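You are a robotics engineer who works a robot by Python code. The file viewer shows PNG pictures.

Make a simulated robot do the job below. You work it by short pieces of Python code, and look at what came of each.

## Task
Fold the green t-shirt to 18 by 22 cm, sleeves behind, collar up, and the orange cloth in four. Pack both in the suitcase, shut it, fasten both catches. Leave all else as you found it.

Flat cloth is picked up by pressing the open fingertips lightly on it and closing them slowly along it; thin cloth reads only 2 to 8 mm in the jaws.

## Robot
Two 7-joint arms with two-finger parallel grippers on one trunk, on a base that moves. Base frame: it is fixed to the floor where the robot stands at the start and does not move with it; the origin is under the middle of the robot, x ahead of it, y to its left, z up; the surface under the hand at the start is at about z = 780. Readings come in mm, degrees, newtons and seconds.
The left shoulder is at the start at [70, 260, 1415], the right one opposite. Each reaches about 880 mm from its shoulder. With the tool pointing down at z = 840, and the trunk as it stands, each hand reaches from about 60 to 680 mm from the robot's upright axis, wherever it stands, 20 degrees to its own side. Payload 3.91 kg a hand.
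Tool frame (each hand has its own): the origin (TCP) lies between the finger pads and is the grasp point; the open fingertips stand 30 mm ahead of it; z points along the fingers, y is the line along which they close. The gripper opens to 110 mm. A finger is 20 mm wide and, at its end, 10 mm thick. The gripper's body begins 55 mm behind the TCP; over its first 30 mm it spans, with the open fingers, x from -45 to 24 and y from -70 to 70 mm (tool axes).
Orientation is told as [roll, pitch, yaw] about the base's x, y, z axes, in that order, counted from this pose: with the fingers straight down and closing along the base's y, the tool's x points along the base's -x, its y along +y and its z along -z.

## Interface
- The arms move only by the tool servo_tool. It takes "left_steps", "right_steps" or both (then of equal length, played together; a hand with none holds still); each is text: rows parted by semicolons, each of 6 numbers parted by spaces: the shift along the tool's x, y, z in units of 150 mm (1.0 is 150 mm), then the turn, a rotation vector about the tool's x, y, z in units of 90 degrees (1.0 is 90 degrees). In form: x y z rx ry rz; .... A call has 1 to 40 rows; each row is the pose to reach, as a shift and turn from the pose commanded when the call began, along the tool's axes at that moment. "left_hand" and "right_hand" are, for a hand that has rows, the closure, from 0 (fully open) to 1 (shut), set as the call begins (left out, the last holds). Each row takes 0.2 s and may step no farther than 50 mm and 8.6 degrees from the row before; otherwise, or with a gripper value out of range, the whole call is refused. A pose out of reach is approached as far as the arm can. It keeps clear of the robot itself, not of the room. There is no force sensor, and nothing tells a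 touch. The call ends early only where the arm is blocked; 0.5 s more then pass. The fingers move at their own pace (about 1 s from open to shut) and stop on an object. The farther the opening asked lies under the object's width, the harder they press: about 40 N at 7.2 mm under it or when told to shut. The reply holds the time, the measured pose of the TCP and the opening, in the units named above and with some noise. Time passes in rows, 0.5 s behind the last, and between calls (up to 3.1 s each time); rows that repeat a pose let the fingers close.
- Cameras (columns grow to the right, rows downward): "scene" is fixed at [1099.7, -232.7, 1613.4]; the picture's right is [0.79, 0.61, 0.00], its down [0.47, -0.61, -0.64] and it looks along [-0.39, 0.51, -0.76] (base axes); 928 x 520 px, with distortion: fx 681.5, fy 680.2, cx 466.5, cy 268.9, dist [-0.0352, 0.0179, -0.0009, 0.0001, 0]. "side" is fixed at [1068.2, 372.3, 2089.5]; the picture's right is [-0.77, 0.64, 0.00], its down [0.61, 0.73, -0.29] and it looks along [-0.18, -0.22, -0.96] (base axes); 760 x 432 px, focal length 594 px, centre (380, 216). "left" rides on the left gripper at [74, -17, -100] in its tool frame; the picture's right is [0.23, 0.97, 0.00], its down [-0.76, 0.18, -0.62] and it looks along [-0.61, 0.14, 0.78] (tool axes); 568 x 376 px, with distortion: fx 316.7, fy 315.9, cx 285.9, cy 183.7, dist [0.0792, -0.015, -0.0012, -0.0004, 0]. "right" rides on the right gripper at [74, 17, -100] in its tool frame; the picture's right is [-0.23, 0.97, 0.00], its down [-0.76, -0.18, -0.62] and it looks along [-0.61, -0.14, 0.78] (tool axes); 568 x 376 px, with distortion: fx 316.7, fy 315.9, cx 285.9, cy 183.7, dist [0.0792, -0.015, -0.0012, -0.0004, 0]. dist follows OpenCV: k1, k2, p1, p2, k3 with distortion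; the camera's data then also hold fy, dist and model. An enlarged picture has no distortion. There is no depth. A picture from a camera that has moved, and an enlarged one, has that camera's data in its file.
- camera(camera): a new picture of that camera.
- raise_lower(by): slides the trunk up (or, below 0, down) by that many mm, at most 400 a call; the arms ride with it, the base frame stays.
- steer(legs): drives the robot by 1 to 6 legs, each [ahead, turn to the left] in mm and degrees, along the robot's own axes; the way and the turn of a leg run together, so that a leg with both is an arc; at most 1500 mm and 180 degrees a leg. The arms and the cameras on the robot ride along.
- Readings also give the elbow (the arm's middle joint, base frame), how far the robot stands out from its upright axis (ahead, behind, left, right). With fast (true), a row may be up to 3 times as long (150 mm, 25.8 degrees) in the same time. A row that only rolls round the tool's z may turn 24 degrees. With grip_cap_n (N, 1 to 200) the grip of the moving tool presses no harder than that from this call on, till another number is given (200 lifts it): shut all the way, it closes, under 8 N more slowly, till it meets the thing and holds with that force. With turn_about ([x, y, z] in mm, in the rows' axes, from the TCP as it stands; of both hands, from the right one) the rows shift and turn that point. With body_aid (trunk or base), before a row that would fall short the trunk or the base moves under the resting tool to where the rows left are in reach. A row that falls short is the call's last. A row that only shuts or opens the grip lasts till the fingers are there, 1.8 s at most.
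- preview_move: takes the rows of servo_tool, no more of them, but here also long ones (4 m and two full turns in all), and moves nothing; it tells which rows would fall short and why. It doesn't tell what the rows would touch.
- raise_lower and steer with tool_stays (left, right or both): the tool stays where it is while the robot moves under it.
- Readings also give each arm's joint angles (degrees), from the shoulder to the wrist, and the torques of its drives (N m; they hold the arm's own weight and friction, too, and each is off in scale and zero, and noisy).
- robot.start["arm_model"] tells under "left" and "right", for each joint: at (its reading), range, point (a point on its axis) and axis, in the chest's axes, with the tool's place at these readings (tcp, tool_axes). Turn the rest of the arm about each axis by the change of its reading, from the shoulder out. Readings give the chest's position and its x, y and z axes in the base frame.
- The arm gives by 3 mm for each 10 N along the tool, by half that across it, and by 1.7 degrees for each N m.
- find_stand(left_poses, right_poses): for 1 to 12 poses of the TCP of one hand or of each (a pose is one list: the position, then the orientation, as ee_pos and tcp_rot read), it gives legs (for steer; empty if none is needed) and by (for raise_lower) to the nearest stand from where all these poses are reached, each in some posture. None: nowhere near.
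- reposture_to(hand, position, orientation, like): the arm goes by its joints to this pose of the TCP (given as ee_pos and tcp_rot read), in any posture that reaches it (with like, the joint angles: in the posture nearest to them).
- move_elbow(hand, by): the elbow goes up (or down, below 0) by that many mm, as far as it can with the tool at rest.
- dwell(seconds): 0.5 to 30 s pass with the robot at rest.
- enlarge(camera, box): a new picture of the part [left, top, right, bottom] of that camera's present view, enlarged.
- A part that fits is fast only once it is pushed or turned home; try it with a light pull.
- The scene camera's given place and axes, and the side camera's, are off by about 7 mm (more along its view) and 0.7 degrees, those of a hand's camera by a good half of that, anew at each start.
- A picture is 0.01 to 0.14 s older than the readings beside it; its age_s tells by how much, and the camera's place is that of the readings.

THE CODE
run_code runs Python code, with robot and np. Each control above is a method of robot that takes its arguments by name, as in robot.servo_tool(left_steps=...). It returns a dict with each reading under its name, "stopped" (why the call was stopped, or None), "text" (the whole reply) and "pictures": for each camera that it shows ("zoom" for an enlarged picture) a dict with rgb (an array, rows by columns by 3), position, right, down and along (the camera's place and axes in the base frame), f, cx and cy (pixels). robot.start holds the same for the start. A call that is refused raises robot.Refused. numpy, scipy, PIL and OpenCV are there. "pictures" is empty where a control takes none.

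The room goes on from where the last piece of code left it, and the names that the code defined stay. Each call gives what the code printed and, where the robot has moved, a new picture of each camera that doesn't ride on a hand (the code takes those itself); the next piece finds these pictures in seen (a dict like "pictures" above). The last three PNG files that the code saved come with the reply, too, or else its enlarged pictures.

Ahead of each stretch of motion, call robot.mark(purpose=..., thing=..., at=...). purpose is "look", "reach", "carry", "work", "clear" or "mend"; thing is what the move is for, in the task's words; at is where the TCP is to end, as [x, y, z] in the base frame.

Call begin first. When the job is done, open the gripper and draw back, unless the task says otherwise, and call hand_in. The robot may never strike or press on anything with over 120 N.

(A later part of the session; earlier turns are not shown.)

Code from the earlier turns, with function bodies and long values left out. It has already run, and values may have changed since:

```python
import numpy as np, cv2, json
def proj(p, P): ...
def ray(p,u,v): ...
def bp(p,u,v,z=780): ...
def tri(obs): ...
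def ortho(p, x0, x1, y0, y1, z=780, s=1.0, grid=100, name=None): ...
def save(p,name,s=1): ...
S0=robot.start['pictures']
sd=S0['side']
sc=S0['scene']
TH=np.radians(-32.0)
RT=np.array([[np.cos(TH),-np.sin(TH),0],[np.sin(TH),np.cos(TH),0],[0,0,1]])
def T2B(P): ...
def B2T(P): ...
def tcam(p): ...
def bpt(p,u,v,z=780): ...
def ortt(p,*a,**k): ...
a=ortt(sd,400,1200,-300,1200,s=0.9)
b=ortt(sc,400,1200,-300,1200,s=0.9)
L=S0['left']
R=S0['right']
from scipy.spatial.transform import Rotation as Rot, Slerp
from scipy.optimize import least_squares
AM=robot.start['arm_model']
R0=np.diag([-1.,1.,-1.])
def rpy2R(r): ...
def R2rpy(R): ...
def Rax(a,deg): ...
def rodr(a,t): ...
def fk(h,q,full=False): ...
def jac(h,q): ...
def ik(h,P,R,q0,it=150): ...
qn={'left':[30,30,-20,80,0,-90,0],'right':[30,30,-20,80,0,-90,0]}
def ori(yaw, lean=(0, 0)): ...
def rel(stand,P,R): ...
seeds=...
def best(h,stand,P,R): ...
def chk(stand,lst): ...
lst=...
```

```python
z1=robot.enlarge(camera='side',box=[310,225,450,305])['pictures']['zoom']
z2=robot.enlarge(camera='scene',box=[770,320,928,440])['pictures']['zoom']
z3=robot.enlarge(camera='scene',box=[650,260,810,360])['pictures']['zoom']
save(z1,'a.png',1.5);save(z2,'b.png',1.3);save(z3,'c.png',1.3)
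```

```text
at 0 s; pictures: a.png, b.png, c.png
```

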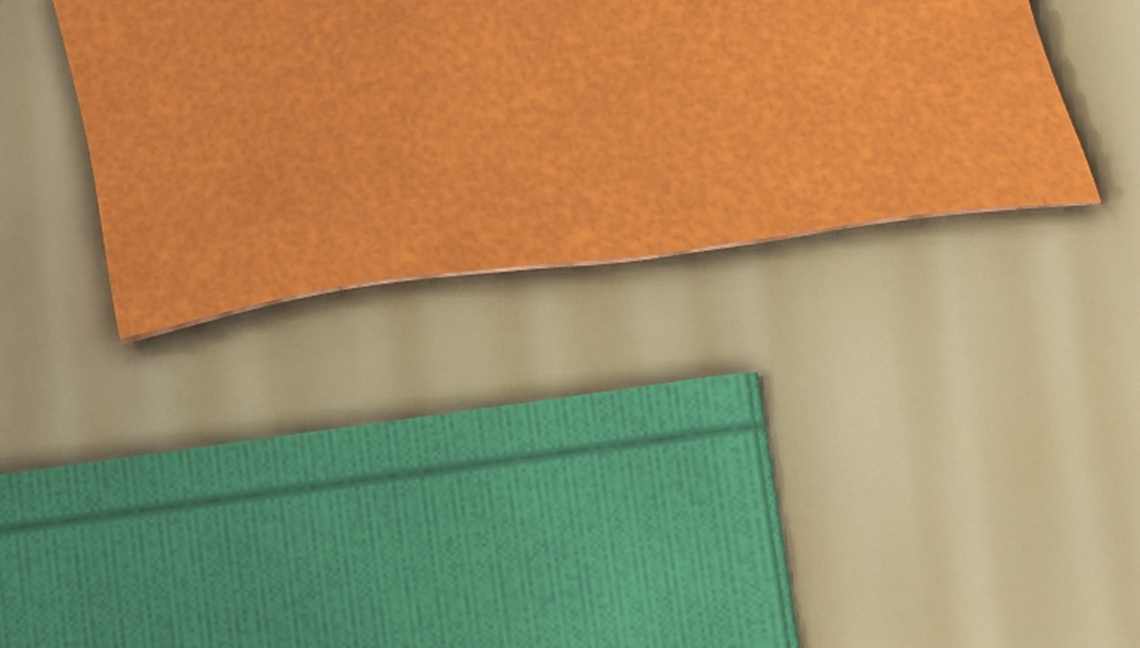

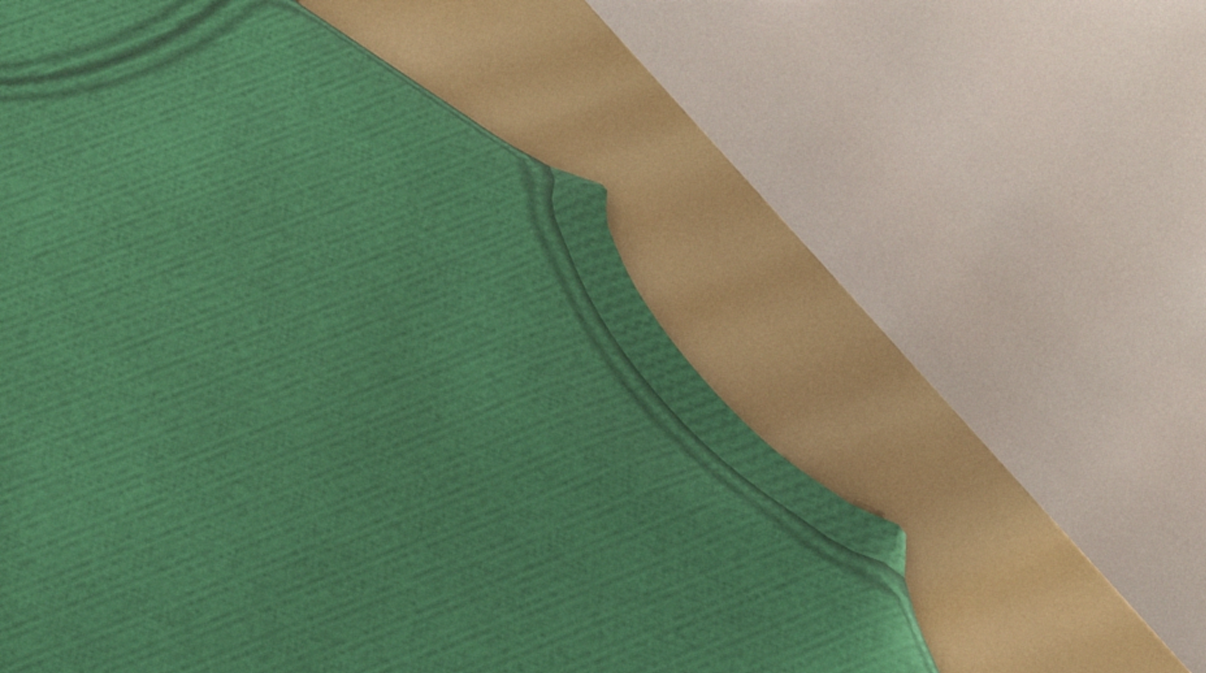

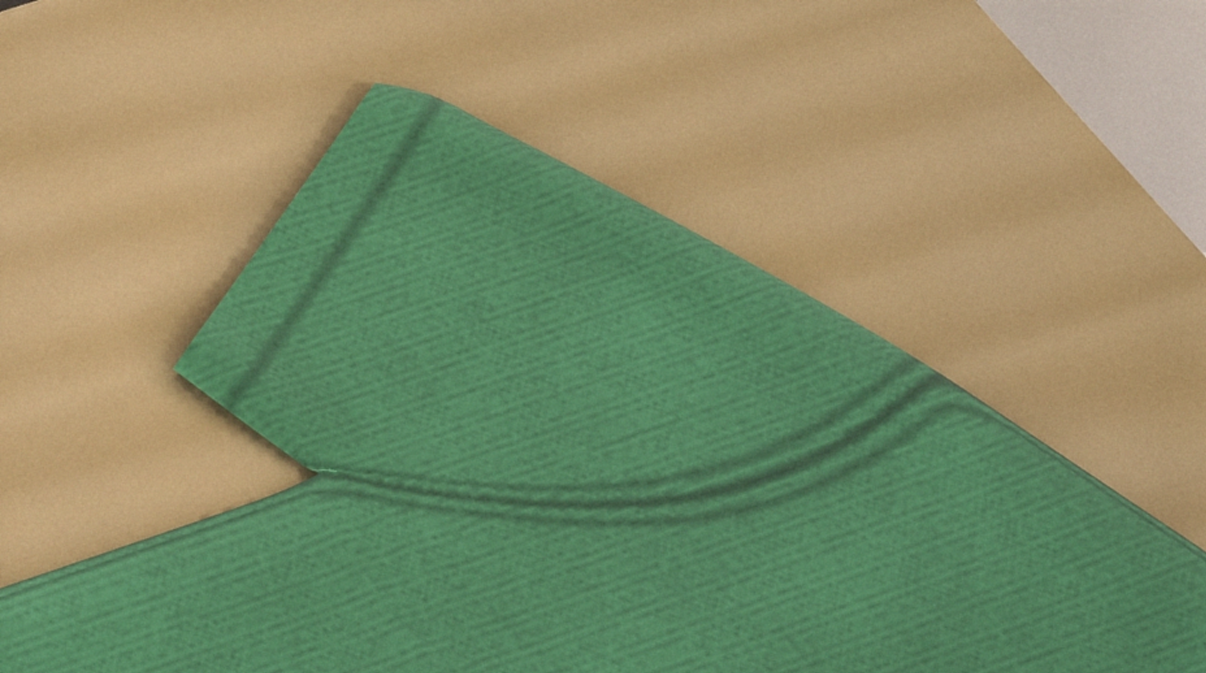

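```python
import time
t=time.time()
xs=np.arange(100,751,50); ys=np.arange(-200,601,50); zs=[-600,-520,-440]
MAP={}
for z in zs:
    M=np.full((len(xs),len(ys)),-9.)
    for i,x in enumerate(xs):
        for j,y in enumerate(ys):
            if np.linalg.norm([x-70,y-260,z+190])>705: continue
            for s in ([60,25,-95,85,-65,-15,60],[25,5,-20,85,-10,-95,-30]):
                q,e,a,pts,mg=ik('left',np.array([x,y,z],float),ori(-60),s,45)
                if e<2 and a<1: M[i,j]=max(M[i,j],mg); 
                if M[i,j]>8: break
    MAP[z]=M
    print('z',z); print('    ',' '.join(f'{y:4d}' for y in ys))
    for i,x in enumerate(xs): print(f'{x:4d}',' '.join('   .' if m<0 else f'{m:4.0f}' for m in M[i]))
print(time.time()-t)
```

```text
z -600
     -200 -150 -100  -50    0   50  100  150  200  250  300  350  400  450  500  550  600
 100    3   12   20   25   25   27   30   12   28   26   26   28   31   35   40   47   51
 150    3   11   19   25   25   27    8   14   26   28   28   30   32   37   42   48   53
 200    1   10    8   24   25    9   12   16   23   32   32   33   36   39   45   51   55
 250    .    7    9   10   11   12   14   18   22   29   35   37   40   44   49   54   55
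 300    .    5    9   13   13   14   16   19   23   27   32   36   40   44   46   48   49
 350    .    2    9   16   15   16   18   20   23   26   29   33   36   39   41   43   44
 400    .    .    6   13   18   18   19   21   23   26   28   31   33   36   37   39   39
 450    .    .    2    9   18   20   21   22   24   25   27   30   31   33   34   35   32
 500    .    .    .    5   11   21   22   23   24   26   27   29   30   31   32   23    8
 550    .    .    .    .    7   12   19   25   25   26   27   28   29   22   16    .    .
 600    .    .    .    .    .    .   12   18   22   13   13   30   21    .    .    .    .
 650    .    .    .    .    .    .    .    .    .    .    .    .    .    .    .    .    .
 700    .    .    .    .    .    .    .    .    .    .    .    .    .    .    .    .    .
 750    .    .    .    .    .    .    .    .    .    .    .    .    .    .    .    .    .
z -520
     -200 -150 -100  -50    0   50  100  150  200  250  300  350  400  450  500  550  600
 100    4   12   11   10   10   12   15   13   11   10   10   12   15   20   26   32   40
 150    4   11   11   10   10   12   14   15   13   12   12   14   17   22   27   34   42
 200    2   10   11   10   10   11    8    9   11   14   15   17   20   25   30   37   45
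 250    .    8   12   11    8    9   10   12   13   15   20   22   25   29   35   41   48
 300    .    6   12    8   10   11   12   13   14   16   19   24   29   33   37   39   41
 350    .    3    9   10   11   12   13   14   16   17   19   22   26   29   32   34   35
 400    .    .    7   11   12   13   14   15   16   18   20   22   24   27   29   30   31
 450    .    .    4   12   13   14   15   16   17   18   20   21   23   25   26   27   28
 500    .    .    1    9   13   14   15   16   17   18   20   21   22   24   25   25   26
 550    .    .    .    4   11   15   16   17   18   19   20   21   22   23   23   25   10
 600    .    .    .    .    6   11   18   18   18   19   20   20   21   21   13   16    .
 650    .    .    .    .    .    .   12   17   21   25   28   32   24    .    .    .    .
 700    .    .    .    .    .    .    .    .    .    .    .    .    .    .    .    .    .
 750    .    .    .    .    .    .    .    .    .    .    .    .    .    .    .    .    .
z -440
     -200 -150 -100  -50    0   50  100  150  200  250  300  350  400  450  500  550  600
 100    2    .    .    .    .    .    .    .    .    .    .    .    1    7   13   20   29
 150    1    .    .    .    .    .    .    1    .    .    .    .    3    8   15   22   30
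 200    .    .    .    .    .    .    .    .    1    .    1    2    6   12   18   25   34
 250    .    1    .    5   10   11   12    9    6    4    5    7   11   16   23   30   37
 300    .    3    3    9   11   12   13   13   13   12   12   14   17   21   25   28   30
 350    .    2    5   11   12   13   13   14   14   14   14   15   16   19   21   23   25
 400    .    .    6   11   12   13   14   14   14   14   14   15   16   17   19   20   21
 450    .    .    6   11   12   13   14   14   15   15   15   15   16   17   18   19   19
 500    .    .    3   10   12   13   14   14   15   15   15   16   16   17   17   18   18
 550    .    .    .    6   11   12   13   14   14   15   15   16   16   16   17   17   18
 600    .    .    .    2    6   11   12   13   14   14   15   15   15   16   16   21   27
 650    .    .    .    .    4    9   12   15   13   13   14   15   20   11   29    .    .
 700    .    .    .    .    .    .    .   16   20   24   27   22    7    .    .    .    .
 750    .    .    .    .    .    .    .    .    .    .    .    .    .    .    .    .    .
13.409021377563477
at 0 s; pictures: none, as the robot has not moved
```

```python
ST={'r':robot.start}
def upd(r):
    ST['r']=r; return r
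def base_t():
    x,y,h=ST['r']['robot x, y, heading']; p=B2T([x,y,0]); return np.array([p[0],p[1],h-np.degrees(TH)])
def meas(h,r=None):
    r=r or ST['r']; return B2T(r[h+'_ee_pos']), RT.T@rpy2R(r[h+'_tcp_rot'])
def sim_legs(s,legs):
    u,v,h=s; h=np.radians(h)
    for d,a in legs:
        a=np.radians(a); c=d if abs(a)<1e-9 else 2*d/a*np.sin(a/2)
        u+=c*np.cos(h+a/2); v+=c*np.sin(h+a/2); h+=a
    return np.array([u,v,np.degrees(h)])
def mark(purpose,thing,P): robot.mark(purpose=purpose,thing=thing,at=[float(round(x,1)) for x in T2B(P)])
def show(r=None):
    r=r or ST['r']
    print('t',r['clock'],'stopped',r['stopped'],'base',base_t().round(1),'chest z',r['chest position'][2])
    for h in('left','right'):
        P,R=meas(h,r); print(' ',h,P.round(1),'rpy',R2rpy(R).round(1),'w',r[h+'_width'],'q',np.round(r[h+'_joint angles']).astype(int).tolist(),'elb',B2T(r[h+'_elbow']).round())
s=base_t(); goal=np.array([420,755,0])
def mk(x): return [[80,x[0]],[x[1],0],[90,-(s[2]+x[0])+goal[2]]]
sol=least_squares(lambda x:(sim_legs(s,mk(x))-goal)[:2],[30,700]).x
legs=[[float(round(a,1)),float(round(b,1))] for a,b in mk(sol)]; print(legs,sim_legs(s,legs))
mark('reach','green t-shirt',[914,1140,993])
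r=upd(robot.steer(legs=legs)); print(r['text']); show()
cl=robot.camera(camera='left')['pictures']['left']; cr=robot.camera(camera='right')['pictures']['right']
save(np.vstack([cl['rgb'],cr['rgb']]),'a.png',1.5)
```

```text
[[80.0, 33.5], [712.4, 0.0], [90.0, -65.5]] [419.9666683  755.01848125   0.        ]
clock: 8.6
left_ee_pos: [1377.6, 485.3, 992.3]
left_tcp_rot: [0.0, 0.1, -31.9]
left_width: 110.0
left_joint angles: [66.3, 49.5, -83.1, 90.2, -78.6, -15.1, 128.3]
left_joint torques: [16.58, 6.69, 6.26, 2.12, 0.08, -0.06, -0.3]
left_elbow: [1303.0, 699.0, 1310.0]
right_ee_pos: [1130.0, 50.0, 954.5]
right_tcp_rot: [0.0, 0.0, -32.0]
right_width: 110.0
right_joint angles: [20.2, -6.4, -17.1, 87.9, 0.3, -108.9, 17.9]
right_joint torques: [15.29, -4.05, -0.12, 8.28, -0.08, -0.16, -0.15]
right_elbow: [836.0, 122.0, 1073.0]
trunk travel left (down, up): [-925.0, 15.0]
robot x, y, heading: [756.1, 420.2, -31.9]
stands out: [570.0, 280.0, 600.0, 320.0]
chest position: [754.0, 420.2, 1415.1]
chest axes: [[0.8485, -0.5292, 0.0], [0.5292, 0.8485, -0.0006], [0.0003, 0.0005, 1.0]]
t 8.6 stopped None base [4.185e+02 7.570e+02 1.000e-01] chest z 1415.1
  left [ 911.1 1141.6  992.3] rpy [-0.   0.1  0.1] w 110.0 q [66, 50, -83, 90, -79, -15, 128] elb [ 735. 1283. 1310.]
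  right [931.8 641.2 954.5] rpy [0. 0. 0.] w 110.0 q [20, -6, -17, 88, 0, -109, 18] elb [ 644.  546. 1073.]
at 9 s; pictures: scene, side, a.png
```

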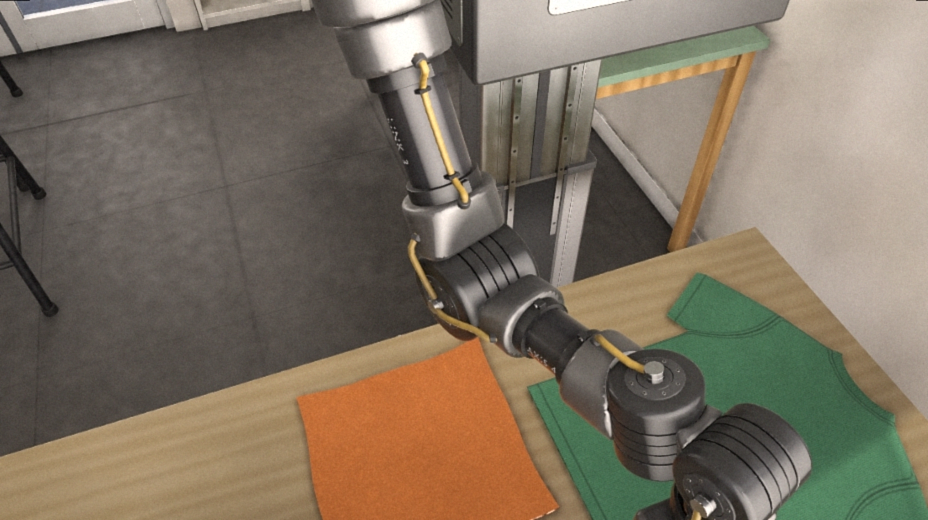

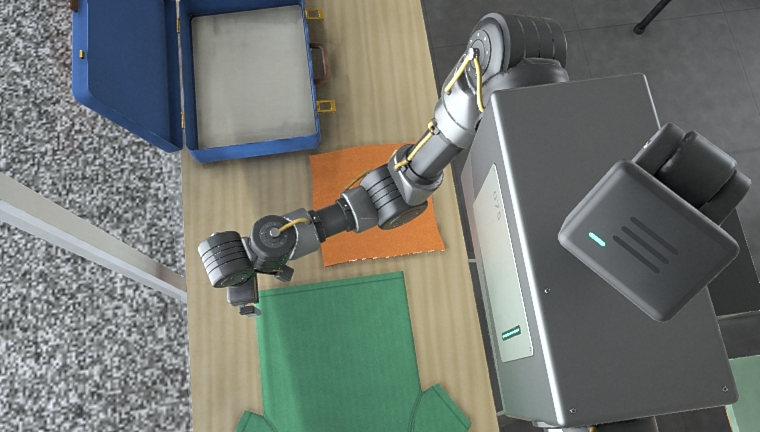

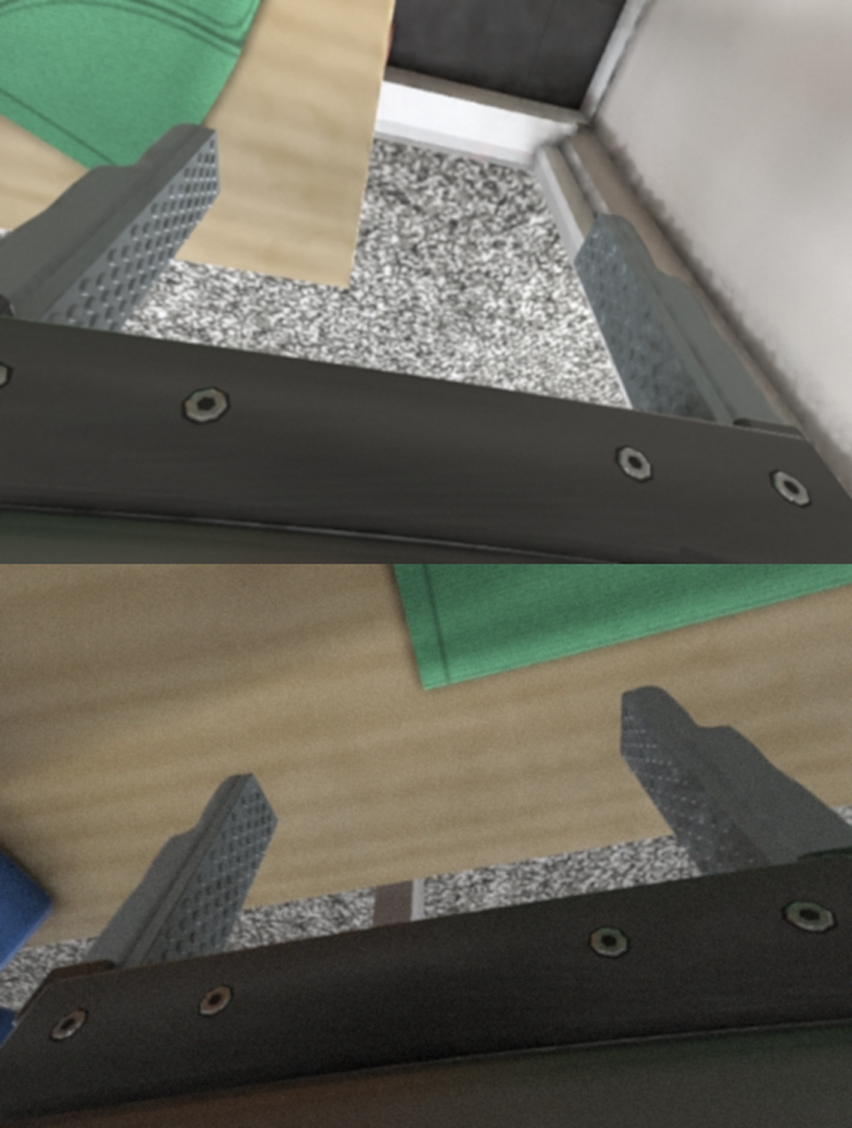

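```python
np.set_printoptions(suppress=True,linewidth=160)
print('R hem far',bpt(cr,424/1.5,(689-564)/1.5,783),bpt(cr,851/1.5,(583-564)/1.5,783),bpt(cr,394/1.5,0,785))
print('R table far',bpt(cr,300/1.5,(899-564)/1.5),bpt(cr,660/1.5,(835-564)/1.5),'case corner',bpt(cr,52/1.5,(905-564)/1.5))
print('L corner',bpt(cl,349/1.5,288/1.5),bpt(cl,392/1.5,2),'shoulder',bpt(cl,247/1.5,42/1.5,783))
print('side',bpt(sd,255,292.5,783),bpt(sd,402.5,271.5,783))
def ftips(h,r=None,w=None):
    r=r or ST['r']; P=np.array(r[h+'_ee_pos']); R=rpy2R(r[h+'_tcp_rot']); w=r[h+'_width'] if w is None else w
    return np.array([P+R@[x,s*(w/2+y),30] for s in(-1,1) for x,y in[(-10,0),(10,0),(10,10),(-10,10)]])
def ovl(p,pts,s=2,col=(255,0,0)):
    im=cv2.resize(p['rgb'],None,fx=s,fy=s,interpolation=cv2.INTER_CUBIC)
    for u,v in proj(p,pts): cv2.circle(im,(int(round((u+.5)*s-.5)),int(round((v+.5)*s-.5))),2,col,-1)
    return im
save(np.vstack([ovl(cl,ftips('left'))[:500],ovl(cr,ftips('right'))[:500]]),'a.png')
save(np.hstack([ortt(cl,850,1150,900,1200,z=783,s=2,grid=50),ortt(cr,850,1150,500,800,z=783,s=2,grid=50)]),'b.png')
```

```text
R hem far [959.37346609 631.7616737  783.        ] [959.28943176 846.74542051 783.        ] [895.88481931 632.05084195 785.        ]
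R table far [1108.1967786   491.87679109  780.        ] [1105.02240927  771.83460981  780.        ] case corner [1068.91501917  301.28920874  780.        ]
L corner [1108.85461617 1118.25636296  780.        ] [ 892.20828872 1116.22973691  780.        ] shoulder [ 931.50825596 1037.37849363  783.        ]
side [953.10601942 630.943047   783.        ] [622.85060034 629.11332106 783.        ]
at 9 s; pictures: a.png, b.png
```

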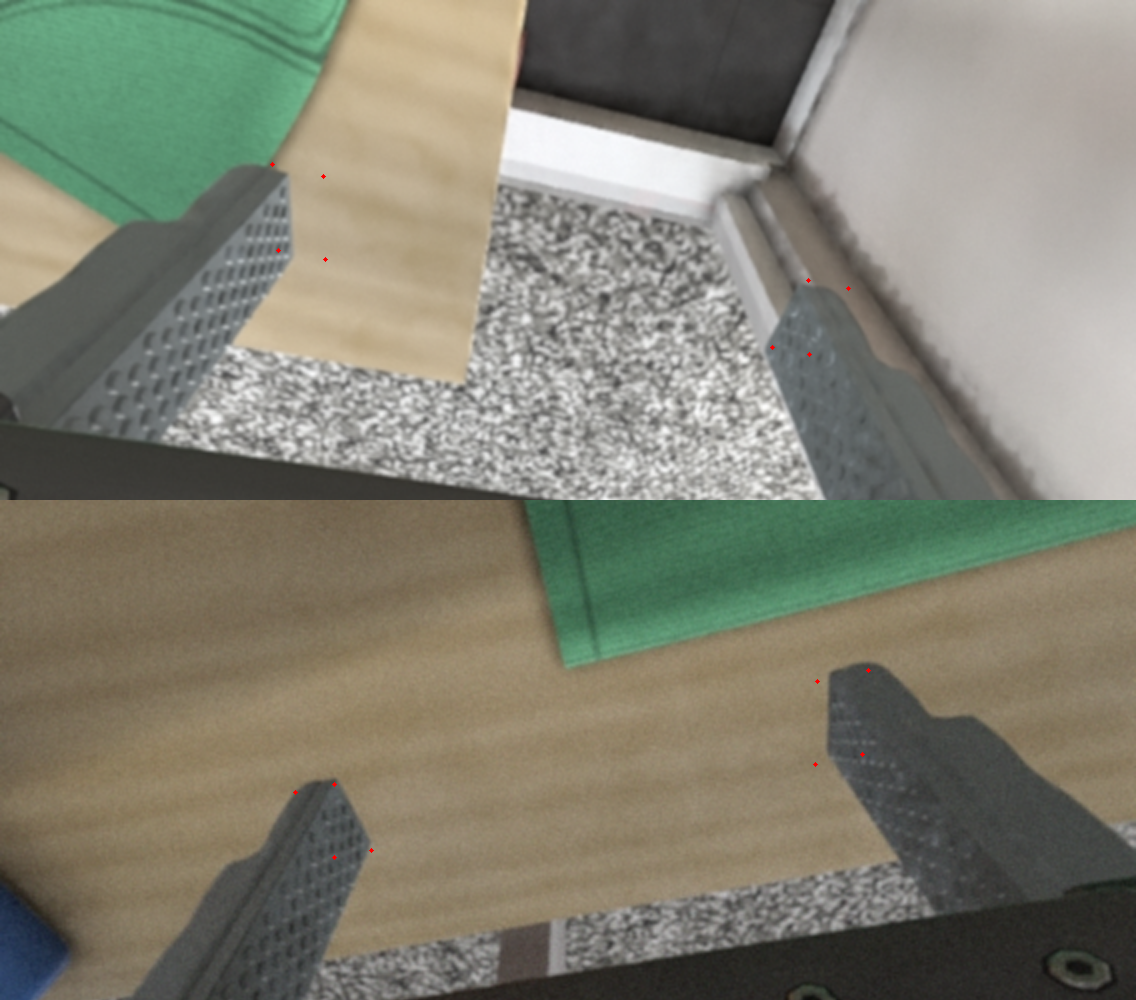

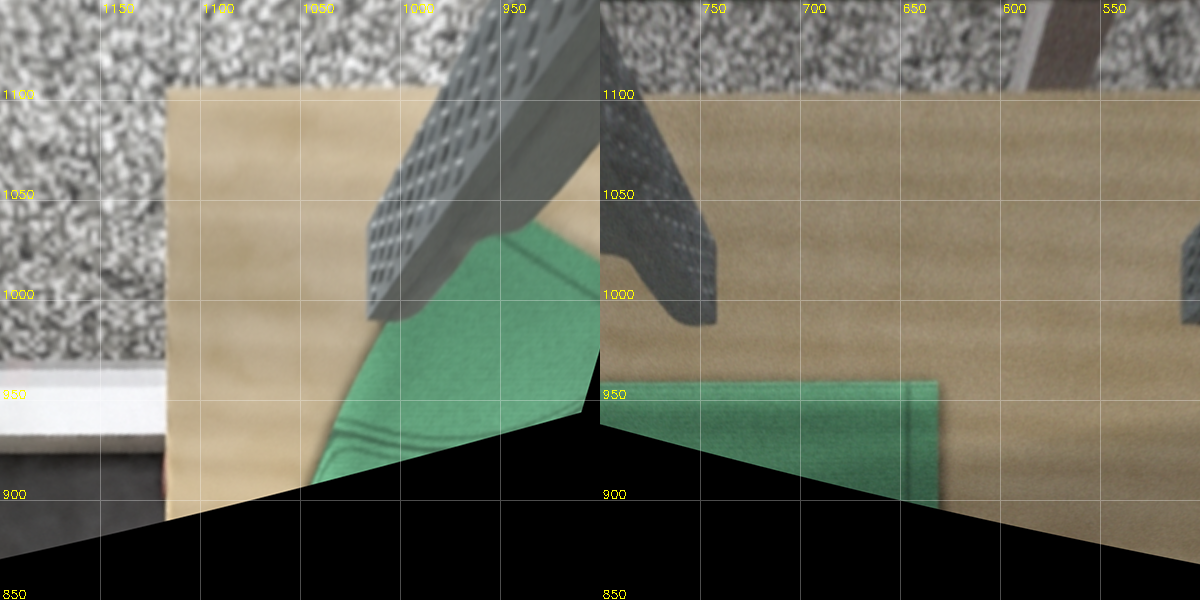

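```python
from scipy.interpolate import PchipInterpolator, CubicSpline
CMD={}
def rebase(hs=('left','right')):
    for h in hs: CMD[h]=meas(h)
rebase()
def ease(n,a=0.2,b=0.25):
    t=np.linspace(0,1,401); v=np.ones_like(t)
    if a>0: v=np.minimum(v,0.3+0.7*t/a)
    if b>0: v=np.minimum(v,0.2+0.8*(1-t)/b)
    s=np.r_[0,np.cumsum((v[1:]+v[:-1])/2)]; s/=s[-1]
    return np.interp(np.arange(1,n+1)/n,t,s)
def curve(start,wps,knots=None):
    Ps=np.array([start[0]]+[w[0] for w in wps],float); Rs=Rot.from_matrix([start[1]]+[w[1] for w in wps])
    if knots is None:
        d=np.linalg.norm(np.diff(Ps,axis=0),axis=1); a=np.degrees((Rs[1:]*Rs[:-1].inv()).magnitude())
        k=np.r_[0,np.cumsum(np.maximum(np.maximum(d,a*4),1e-3))]; k/=k[-1]
    else: k=np.array(knots,float)
    f=PchipInterpolator(k,Ps,axis=0); g=Slerp(k,Rs)
    return lambda s:[(f(x),g(min(max(x,0),1)).as_matrix()) for x in s]
def steps(start,poses):
    Ps=np.array([start[0]]+[w[0] for w in poses]); Rs=Rot.from_matrix([start[1]]+[w[1] for w in poses])
    return np.linalg.norm(np.diff(Ps,axis=0),axis=1).max(),np.degrees((Rs[1:]*Rs[:-1].inv()).magnitude()).max()
def plan(wp,vmax=45,wmax=8.2,knots=None,nmin=1,a=0.2,b=0.25,start=None):
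    start=start or CMD
    cs={h:curve(start[h],w,knots) for h,w in wp.items()}
    for n in range(nmin,200):
        out={h:c(ease(n,a,b)) for h,c in cs.items()}
        if all((lambda s:s[0]<=vmax and s[1]<=wmax)(steps(start[h],o)) for h,o in out.items()): return out
def rows(h,poses,start=None):
    P0,Q0=start or CMD[h]
    return '; '.join(' '.join(f'{x:.5f}' for x in np.r_[Q0.T@(P-P0)/150,Rot.from_matrix(Q0.T@Q).as_rotvec()/(np.pi/2)]) for P,Q in poses)
def prev(pl):
    n=len(next(iter(pl.values()))); idx=np.unique(np.linspace(0,n-1,min(n,40)).round().astype(int))
    r=robot.preview_move(**{h+'_steps':rows(h,[p[i] for i in idx]) for h,p in pl.items()}); print(n,'rows:',r['text']); return r
LOG=[]
def run(pl,w=None,quiet=False,**kw):
    n=len(next(iter(pl.values())))
    for i in range(0,n,40):
        a={h+'_steps':rows(h,p[i:i+40]) for h,p in pl.items()}
        if w is not None and i==0:
            for h in pl:
                ww=w.get(h) if isinstance(w,dict) else w
                if ww is not None: a[h+'_hand']=float(1-ww/110)
        r=upd(robot.servo_tool(**a,**kw)); LOG.append(r)
        for h,p in pl.items(): CMD[h]=p[i:i+40][-1]
        bad=r['stopped'] is not None or any(np.linalg.norm(meas(h)[0]-CMD[h][0])>8 for h in pl)
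        if bad: print('!!',r['text']); break
    if not quiet:
        show()
        for h in pl: print('   err',h,(meas(h)[0]-CMD[h][0]).round(1),'tq',r[h+'_joint torques'])
    return r
def cams(*names):
    return [robot.camera(camera=n)['pictures'][n] for n in names]
OL=ori(-90); OR=ori(90)
pl=plan({'left':[((556,968,860),OL)],'right':[((650,650,860),OR)]})
prev(pl)
```

```text
14 rows: right hand would fall short: row 2, 3, 4, 5, 6, 7, 8, 9, 10, 11, 12, 13, 14 (row 2: the arm would meet the robot's body; short by 8.0 mm and 2.0 degrees; another posture of the arm reaches the last pose; with body_aid the robot looks for a place from which the rows are in reach)
at 9 s; pictures: scene, side
```

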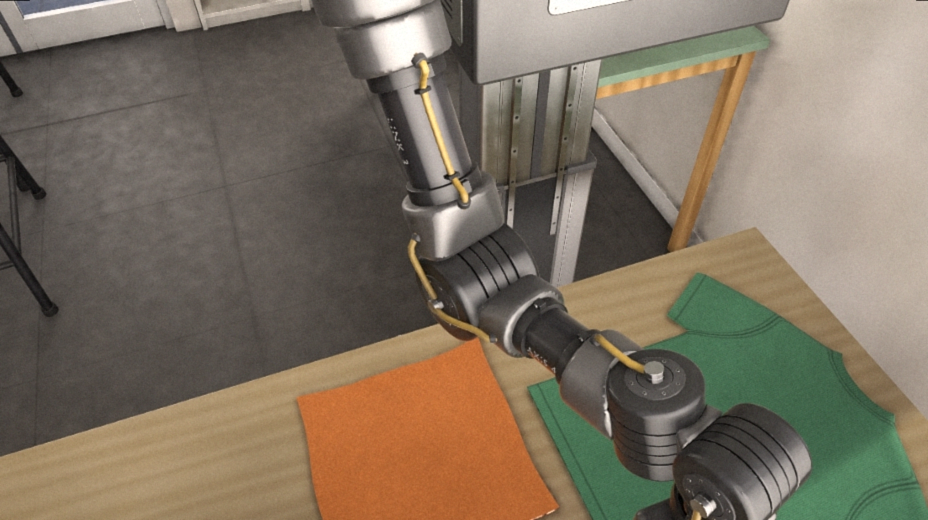

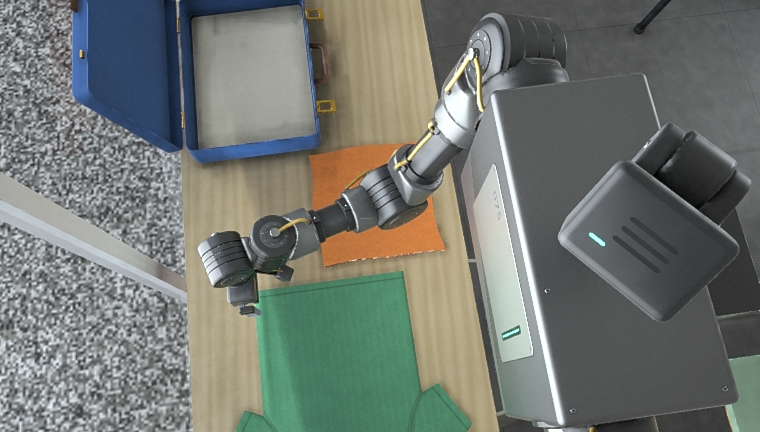

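```python
prev(plan({'left':[((1025,968,870),OL),((1030,968,810),OL)]}))
prev(plan({'right':[((935,650,870),OR),((935,650,810),OR)]}))
def stand_now():
    b=base_t(); return (b[0],b[1],b[2],ST['r']['chest position'][2])
def ikt(h,P,R,seed,stand=None):
    stand=stand or stand_now(); p,r=rel(stand,P,R); q,e,a,pts,mg=ik(h,p,r,seed)
    return q.round(1),round(e,1),round(a,1),round(mg),(pts[3]+[0,0,stand[3]]).round()
for P in [(935,650,870),(935,650,810),(800,650,860),(645,650,810)]:
    print(ikt('right',P,OR,[55,20,-90,70,-55,-25,70]))
for P in [(1025,968,870),(1030,968,810),(880,968,920),(548,968,810)]:
    print(ikt('left',P,OL,[55,20,-90,70,-55,-25,70]))
```

```text
16 rows: left hand would fall short: row 16 (row 16: joint 3 at its end (1 is at the shoulder); short by 12.0 mm and 0.0 degrees; another posture of the arm reaches the last pose; with body_aid the robot looks for a place from which the rows are in reach)
16 rows: right hand would fall short: row 3, 4, 5, 6, 7, 8, 9, 10, 11, 12, 13, 14, 15, 16 (row 3: the arm would meet the robot's body; short by 2.0 mm and 9.0 degrees; another posture of the arm reaches the last pose; with body_aid the robot looks for a place from which the rows are in reach)
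(array([ 61.8,   8.8, -97.4,  61.6, -66. , -18.8,  50.7]), np.float64(0.0), np.float64(0.0), 18, array([ 402., -288., 1233.]))
(array([ 50. ,   4.8, -79.2,  43.6, -62.3, -30.5,  27.3]), np.float64(0.0), np.float64(0.0), 22, array([ 364., -262., 1176.]))
(array([  58.2,   15. , -105.3,   91.6,  -66.5,  -31.2,   74.3]), np.float64(0.0), np.float64(0.0), 17, array([ 383., -329., 1211.]))
(array([  39.2,   16.5, -104.1,  100.9,  -68.5,  -53. ,   80.2]), np.float64(0.0), np.float64(0.0), 16, array([ 299., -339., 1123.]))
(array([ 62.9,   6.4, -90.8,  26.5, -64. ,  -8.4,  18.3]), np.float64(0.0), np.float64(0.0), 20, array([ 407.,  271., 1242.]))
(array([  59.7,   -4.9, -146. ,   13.4,  -26.7,   41. ,   65.1]), np.float64(57.8), np.float64(13.7), 1, array([ 381.,  211., 1204.]))
(array([  69.2,   28.1, -105.2,   93. ,  -65.6,  -19.5,   63. ]), np.float64(0.0), np.float64(0.0), 18, array([ 392.,  412., 1284.]))
(array([  6.3,  40. , -76.6, 114.4, -48.1, -69.9,  35.6]), np.float64(0.0), np.float64(0.0), 30, array([ 111.,  480., 1109.]))
at 9 s; pictures: scene, side
```

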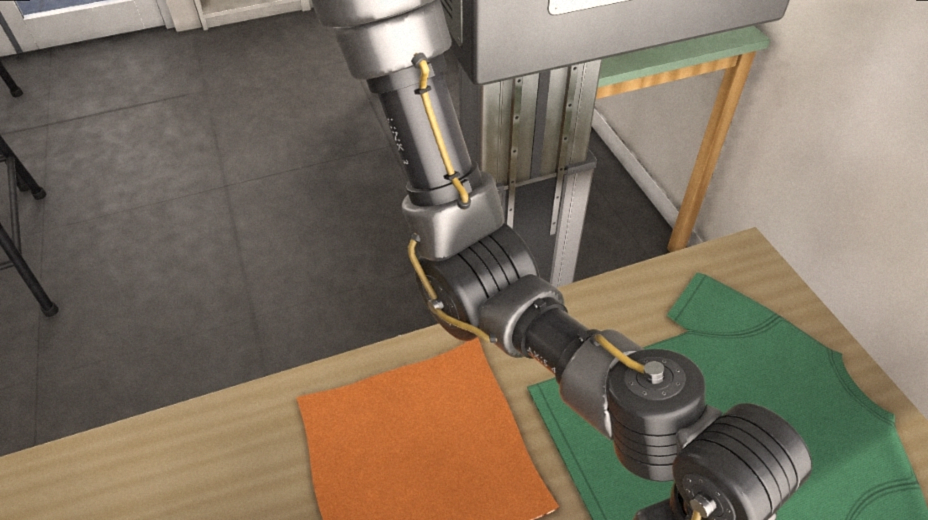

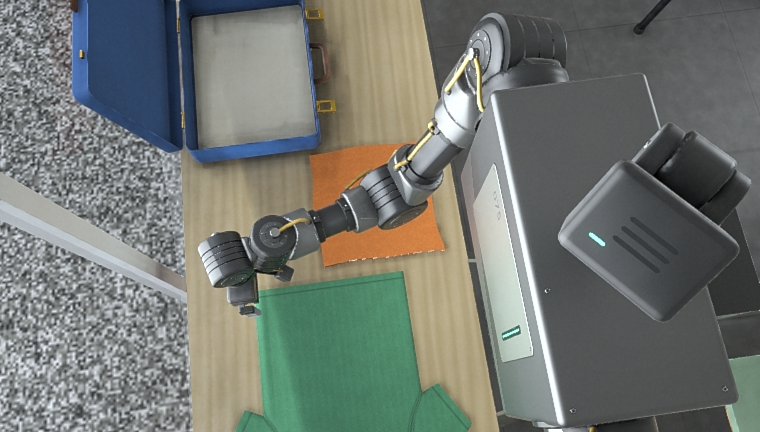

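```python
def repost(h,P,R,like):
    r=upd(robot.reposture_to(hand=h,position=[float(x) for x in T2B(P)],orientation=[float(x) for x in R2rpy(RT@R)],like=[float(x) for x in like])); 
    CMD[h]=meas(h); return r
q=ikt('right',(938,650,930),OR,[60,10,-97,70,-66,-20,55])[0]; print(q)
mark('reach','green t-shirt',(938,650,885))
r=repost('right',(938,650,930),OR,q); show()
r=upd(robot.raise_lower(by=-45)); rebase(); show()
mark('reach','green t-shirt',(1028,966,870))
pl=plan({'left':[((1028,966,870),OL)],'right':[((938,650,870),OR)]})
r=run(pl,w=40)
cl2,cr2=cams('left','right'); r_2=ST['r']
save(np.vstack([ovl(cl2,ftips('left'))[:500],ovl(cr2,ftips('right'))[:500]]),'a.png')
save(np.hstack([ortt(cl2,900,1120,850,1100,z=783,s=2.5,grid=50),ortt(cr2,830,1050,550,800,z=783,s=2.5,grid=50)]),'b.png')
```

```text
[  72.2   10.5 -105.8   73.8  -66.9  -11.6   63.4]
t 11.6 stopped None base [418.5 757.    0.2] chest z 1414.3
  left [ 911.1 1141.4  992.4] rpy [-0.   0.1  0.1] w 110.0 q [66, 50, -83, 90, -79, -15, 128] elb [ 734. 1284. 1310.]
  right [938.4 650.3 929.4] rpy [-0.2  0.  90.2] w 110.0 q [71, 10, -104, 73, -68, -13, 62] elb [ 842.  457. 1286.]
t 12.9 stopped None base [418.5 757.    0.2] chest z 1370.2
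  left [ 910.6 1141.3  947.9] rpy [-0.   0.1  0.1] w 110.0 q [66, 50, -83, 90, -78, -15, 128] elb [ 735. 1283. 1266.]
  right [937.8 650.3 885.2] rpy [-0.2  0.  90.2] w 110.0 q [71, 10, -104, 73, -68, -13, 62] elb [ 842.  457. 1242.]
t 16.1 stopped None base [418.5 757.    0.2] chest z 1370.3
  left [1028.4  966.3  869.9] rpy [ -0.1   0.2 -89.8] w 39.9 q [73, 11, -111, 45, -61, 4, 39] elb [ 844. 1058. 1248.]
  right [938.2 650.4 869.6] rpy [ 0.1 -0.  89.9] w 40.0 q [70, 10, -104, 70, -66, -13, 60] elb [ 840.  462. 1233.]
   err left [ 0.4  0.3 -0.1] tq [22.31, 1.53, 3.9, -0.72, 0.12, -0.01, -0.1]
   err right [ 0.2  0.4 -0.4] tq [22.76, -0.54, 6.51, 1.38, -0.11, -0.09, -0.03]
at 16 s; pictures: scene, side, a.png, b.png
```

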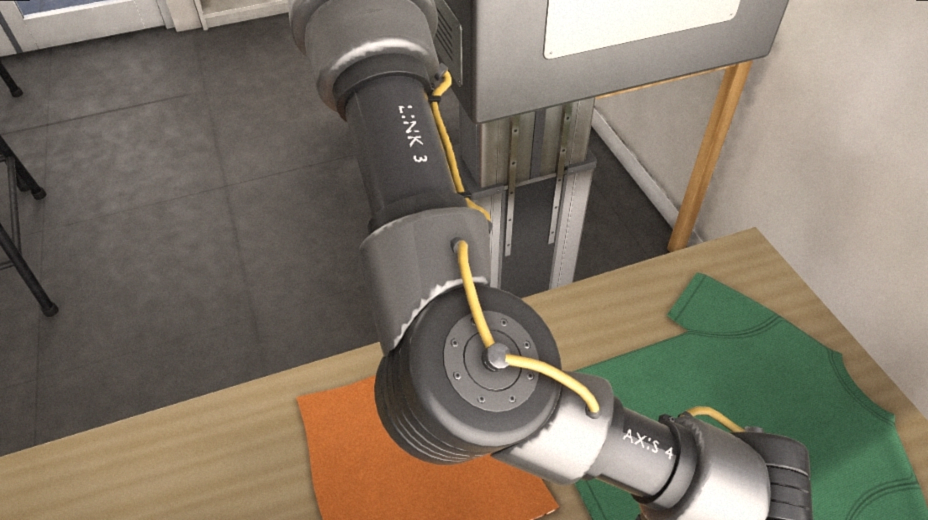

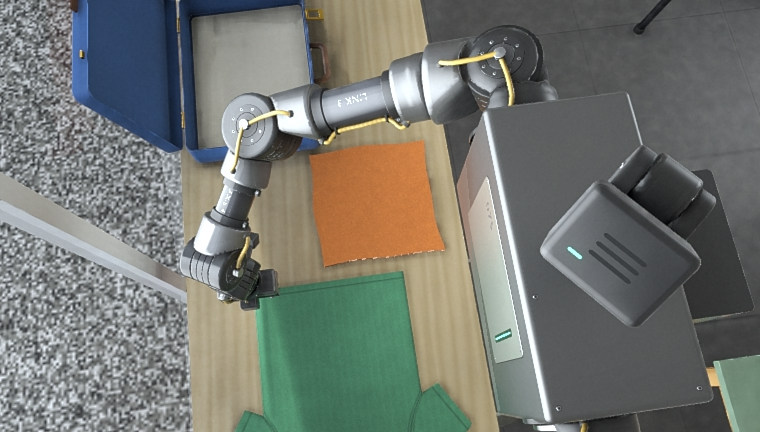

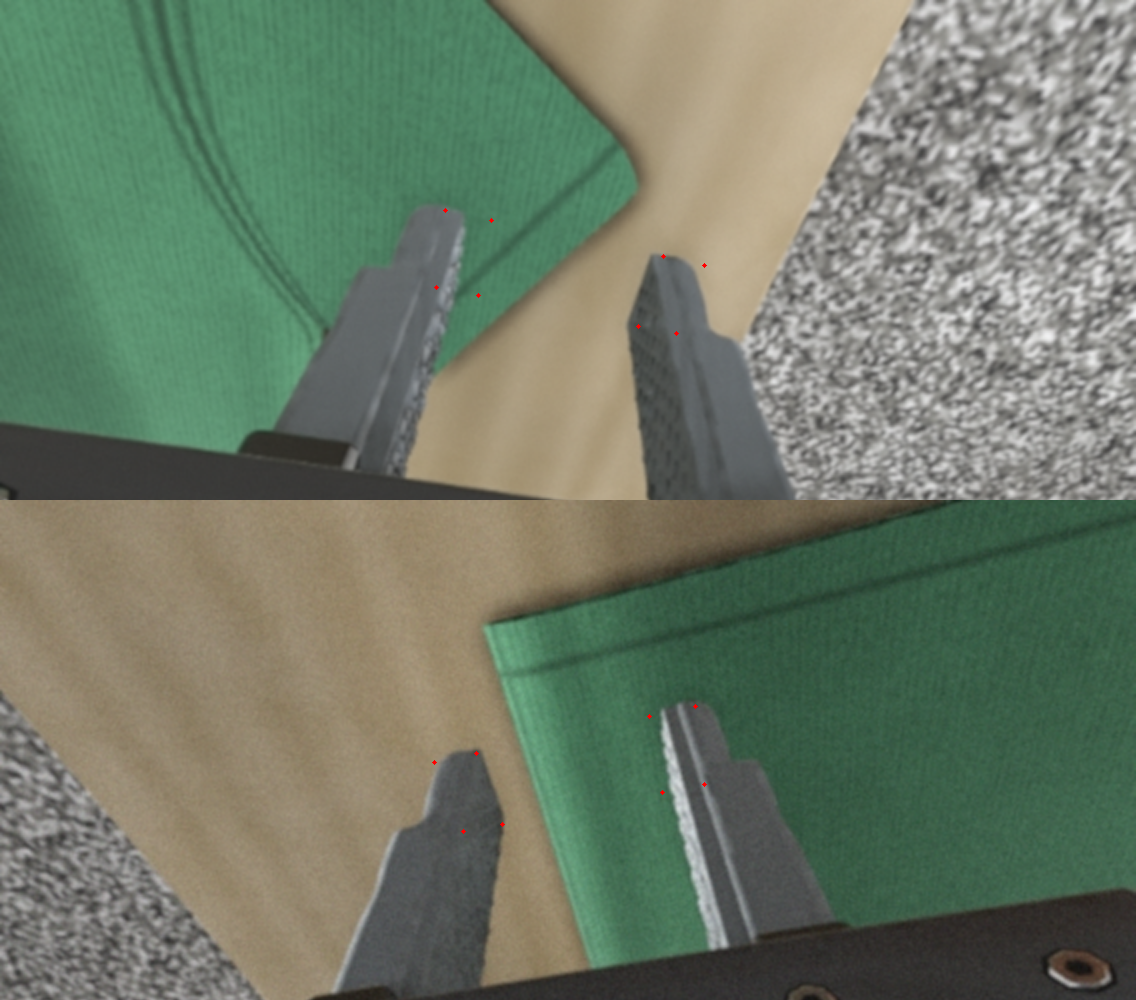

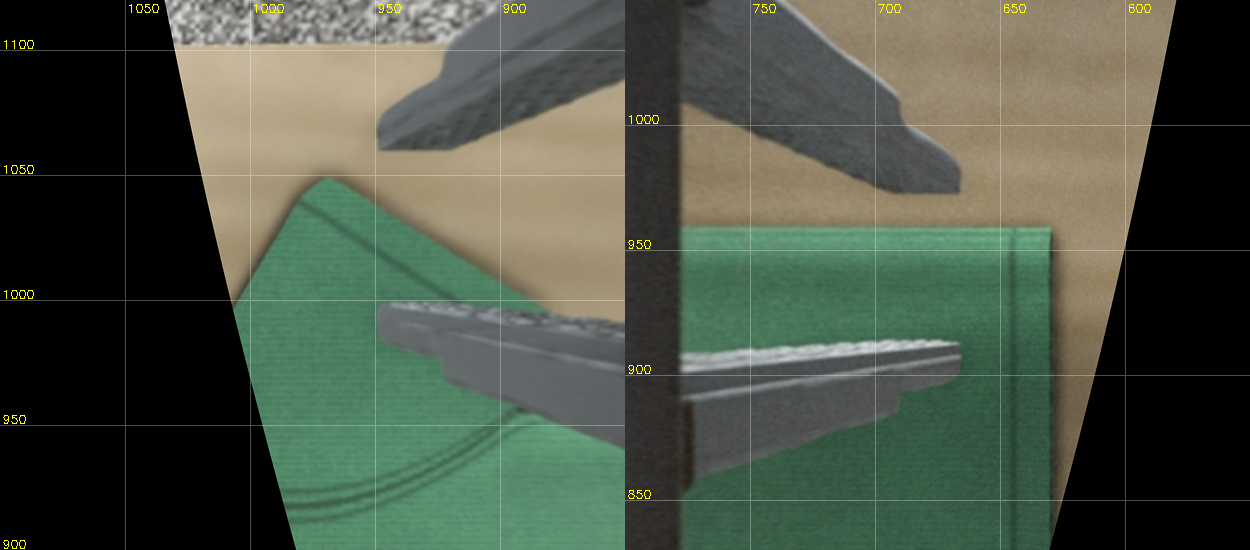

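```python
CORR={k:np.zeros(6) for k in('left','right','side','scene')}
def cc(p,name,c=None):
    c=CORR[name] if c is None else c
    M=np.stack([p['right'],p['down'],p['along']],1); q=dict(p)
    q['position']=p['position']+M@c[:3]; M2=M@Rot.from_rotvec(np.radians(c[3:])).as_matrix()
    q['right'],q['down'],q['along']=M2.T; return q
def px(u,v,s): return ((u+.5)/s-.5,(v+.5)/s-.5)
r_1=[r for r in [None]]
def toolpose_from_cam(p,name):
    # nominal mount from the start
    p0=S0[name]; P0=np.array(robot.start[name+'_ee_pos']); Q0=rpy2R(robot.start[name+'_tcp_rot'])
    M0=np.stack([p0['right'],p0['down'],p0['along']],1); M=np.stack([p['right'],p['down'],p['along']],1)
    A=M@M0.T; return p['position']+A@(P0-p0['position']),A@Q0
FO=[('left',110,[(10,-1,289,174),(-10,-1,293,256),(10,1,800,286),(-10,1,765,349)]),
('left',40,[(10,-1,465,217),(10,1,654,254),(-10,1,628,324)]),
('right',110,[(10,-1,336,281),(-10,-1,371,343),(10,1,830,174),(-10,1,828,252)]),
('right',40,[(10,-1,480,251),(-10,-1,504,318),(10,1,661,210)])]
LM={'hem_far':(783,[('right',cr,px(424,125,1.5)),('right',cr2,px(485,126,2)),('side',sd,(255,292.5))]),
'hem_near':(783,[('side',sd,(402.5,271.5)),('scene',sc,(528,386))]),
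'cloth_nl':(783,[('side',sd,(444.5,250)),('scene',sc,(478.5,338))]),
'cloth_nr':(783,[('side',sd,(424,141.5)),('scene',sc,(297,397))]),
'cloth_fl':(783,[('side',sd,(325,266)),('scene',sc,(559,510))]),
'armpit':(783,[('side',sd,(421,393)),('scene',sc,(687,332))]),
'cuff_low':(783,[('side',sd,(438.5,384)),('scene',sc,(668,315))]),
'cuff_up':(783,[('side',sd,(471,427)),('scene',sc,(699,273))]),
'sh_far':(784,[('left',cl,px(247,42,1.5)),('scene',sc,px((870-39.4)/1239.7*681.5*0.992+466.5,(451-52.8)/1239.7*680.2*0.992+268.9,1))]),
}
# lines: (axis, prior, z, observations)
LN={'far':(0,1105,780,[('right',cr,px(300,335,1.5)),('right',cr,px(660,271,1.5)),('right',cr2,px(2,194,2)),('right',cr2,px(262,498,2)),('left',cl,px(349,288,1.5)),('left',cl,px(180,259,1.5)),('left',cl2,px(911,2,2)),('left',cl2,px(750,335,2)),('side',sd,(181.5,160)),('side',sd,(191.5,431))]),
'near':(0,478,780,[('side',sd,(430,45)),('side',sd,(498,431)),('scene',sc,(0,456)),('scene',sc,(755,227))]),
'end':(1,1120,780,[('left',cl,px(349,288,1.5)),('left',cl,px(392,2,1.5)),('scene',sc,(755,227)),('scene',sc,(927,418))]),
'seam_far':(0,958,783,[('right',cr,px(851,19,1.5)),('right',cr,px(424,125,1.5)),('right',cr2,px(590,466,2)),('side',sd,(264,415))])}
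names=['left','right','side','scene']
def bundle():
    lm=list(LM); ln=list(LN)
    def unp(x):
        C={n:x[6*i:6*i+6] for i,n in enumerate(names)}; f=x[24:27]; dz=x[27]; dth=x[28]
        X=x[29:29+3*len(lm)].reshape(-1,3); Lx=x[29+3*len(lm):]; return C,f,dz,dth,X,Lx
    def res(x):
        C,f,dz,dth,X,Lx=unp(x); o=[]
        for n in names:
            s=[2.5]*3+[0.25]*3 if n in('left','right') else [4,4,8]+[0.45]*3
            o+=list(C[n]/s)
        o+=list(f/1.0)+[dz/2,dth/1.0]
        for n,w,l in FO:
            P=np.array(robot.start[n+'_ee_pos']);Q=rpy2R(robot.start[n+'_tcp_rot']); c=cc(S0[n],n,C[n])
            for xx,sg,u,v in l:
                o+=list((proj(c,P+Q@[xx+np.sign(xx)*f[0],sg*(w/2+f[1]),30+f[2]])[0]-px(u,v,2))/1.0)
        for k,Xi in zip(lm,X):
            z,obs=LM[k]; o.append((Xi[2]-z-dz)/1.5)
            for n,p,uv in obs: o+=list((proj(cc(p,n,C[n]),T2B(Xi))[0]-uv)/(1.5 if n in('left','right') else 0.8))
        for k,lv in zip(ln,Lx):
            ax,_,z,obs=LN[k]
            for n,p,uv in obs:
                P=Rax([0,0,1],-dth)@(bpt(cc(p,n,C[n]),*uv,z+dz)-[800,700,0])+[800,700,0]; o.append((P[ax]-lv)/1.5)
        return np.array(o)
    x0=np.r_[np.zeros(29),np.concatenate([bpt(LM[k][1][0][1],*LM[k][1][0][2],783) for k in lm]),[LN[k][1] for k in ln]]
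    s=least_squares(res,x0,loss='soft_l1'); C,f,dz,dth,X,Lx=unp(s.x)
    print('rms',np.sqrt(np.mean(s.fun**2)).round(2),'max',np.abs(s.fun).max().round(1),'finger',f.round(1),'dz',dz.round(1),'dth',dth.round(2))
    for n in names: CORR[n]=C[n]; print(n,C[n].round(2))
    for k,Xi in zip(lm,X): print(k,Xi.round(1))
    print(dict(zip(ln,Lx.round(1))))
bundle()
def cams(*ns): return [cc(robot.camera(camera=n)['pictures'][n],n) for n in ns]
c1=cc(cl2,'left');c2=cc(cr2,'right')
print('sleeve tip',bpt(c1,*px(638,188,2),785),'top edge',bpt(c1,*px(612,128,2),784),bpt(c1,*px(487,1,2),784),'cuff',bpt(c1,*px(440,375,2),785))
s_=cc(sc,'scene')
for k,uv in dict(neckN=(843,353),neckF=(894,416),neckC=(861,389),shN=(777,314)).items(): print(k,bpt(s_,*uv,784).round(1))
save(np.vstack([ovl(c1,ftips('left'))[:500],ovl(c2,ftips('right'))[:500]]),'a.png')
```

```text
rms 0.62 max 1.9 finger [-0.6  0.9 -0.6] dz -1.0 dth 0.35
left [ 4.46 -1.06  4.   -0.05  0.02 -0.08]
right [-2.12  1.73  0.5  -0.02  0.15  0.06]
side [-0.13 -0.47 -0.47 -0.04 -0.3  -0.65]
scene [-3.69  0.6  -2.03  0.11 -0.15 -0.01]
hem_far [960.7 631.6 782.2]
hem_near [626.9 629.2 782.7]
cloth_nl [526.8 593.1 782.7]
cloth_nr [532.4 322.7 782.5]
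cloth_fl [800.7 595.2 782. ]
armpit [624.  889.6 781.7]
cuff_low [586.2 878.3 782. ]
cuff_up [531.  970.  781.6]
sh_far [ 933.7 1041.3  780.1]
{'far': np.float64(1109.7), 'near': np.float64(477.7), 'end': np.float64(1120.7), 'seam_far': np.float64(961.1)}
sleeve tip [1052.78330881  970.60415695  785.        ] top edge [1040.73302554  985.13975819  784.        ] [1002.38737621 1007.01862793  784.        ] cuff [1002.94221107  885.00662325  785.        ]
neckN [ 737.3 1081.4  784. ]
neckF [ 845.2 1077.9  784. ]
neckC [ 795.2 1064.6  784. ]
shN [ 644.3 1034.4  784. ]
at 16 s; pictures: a.png
```

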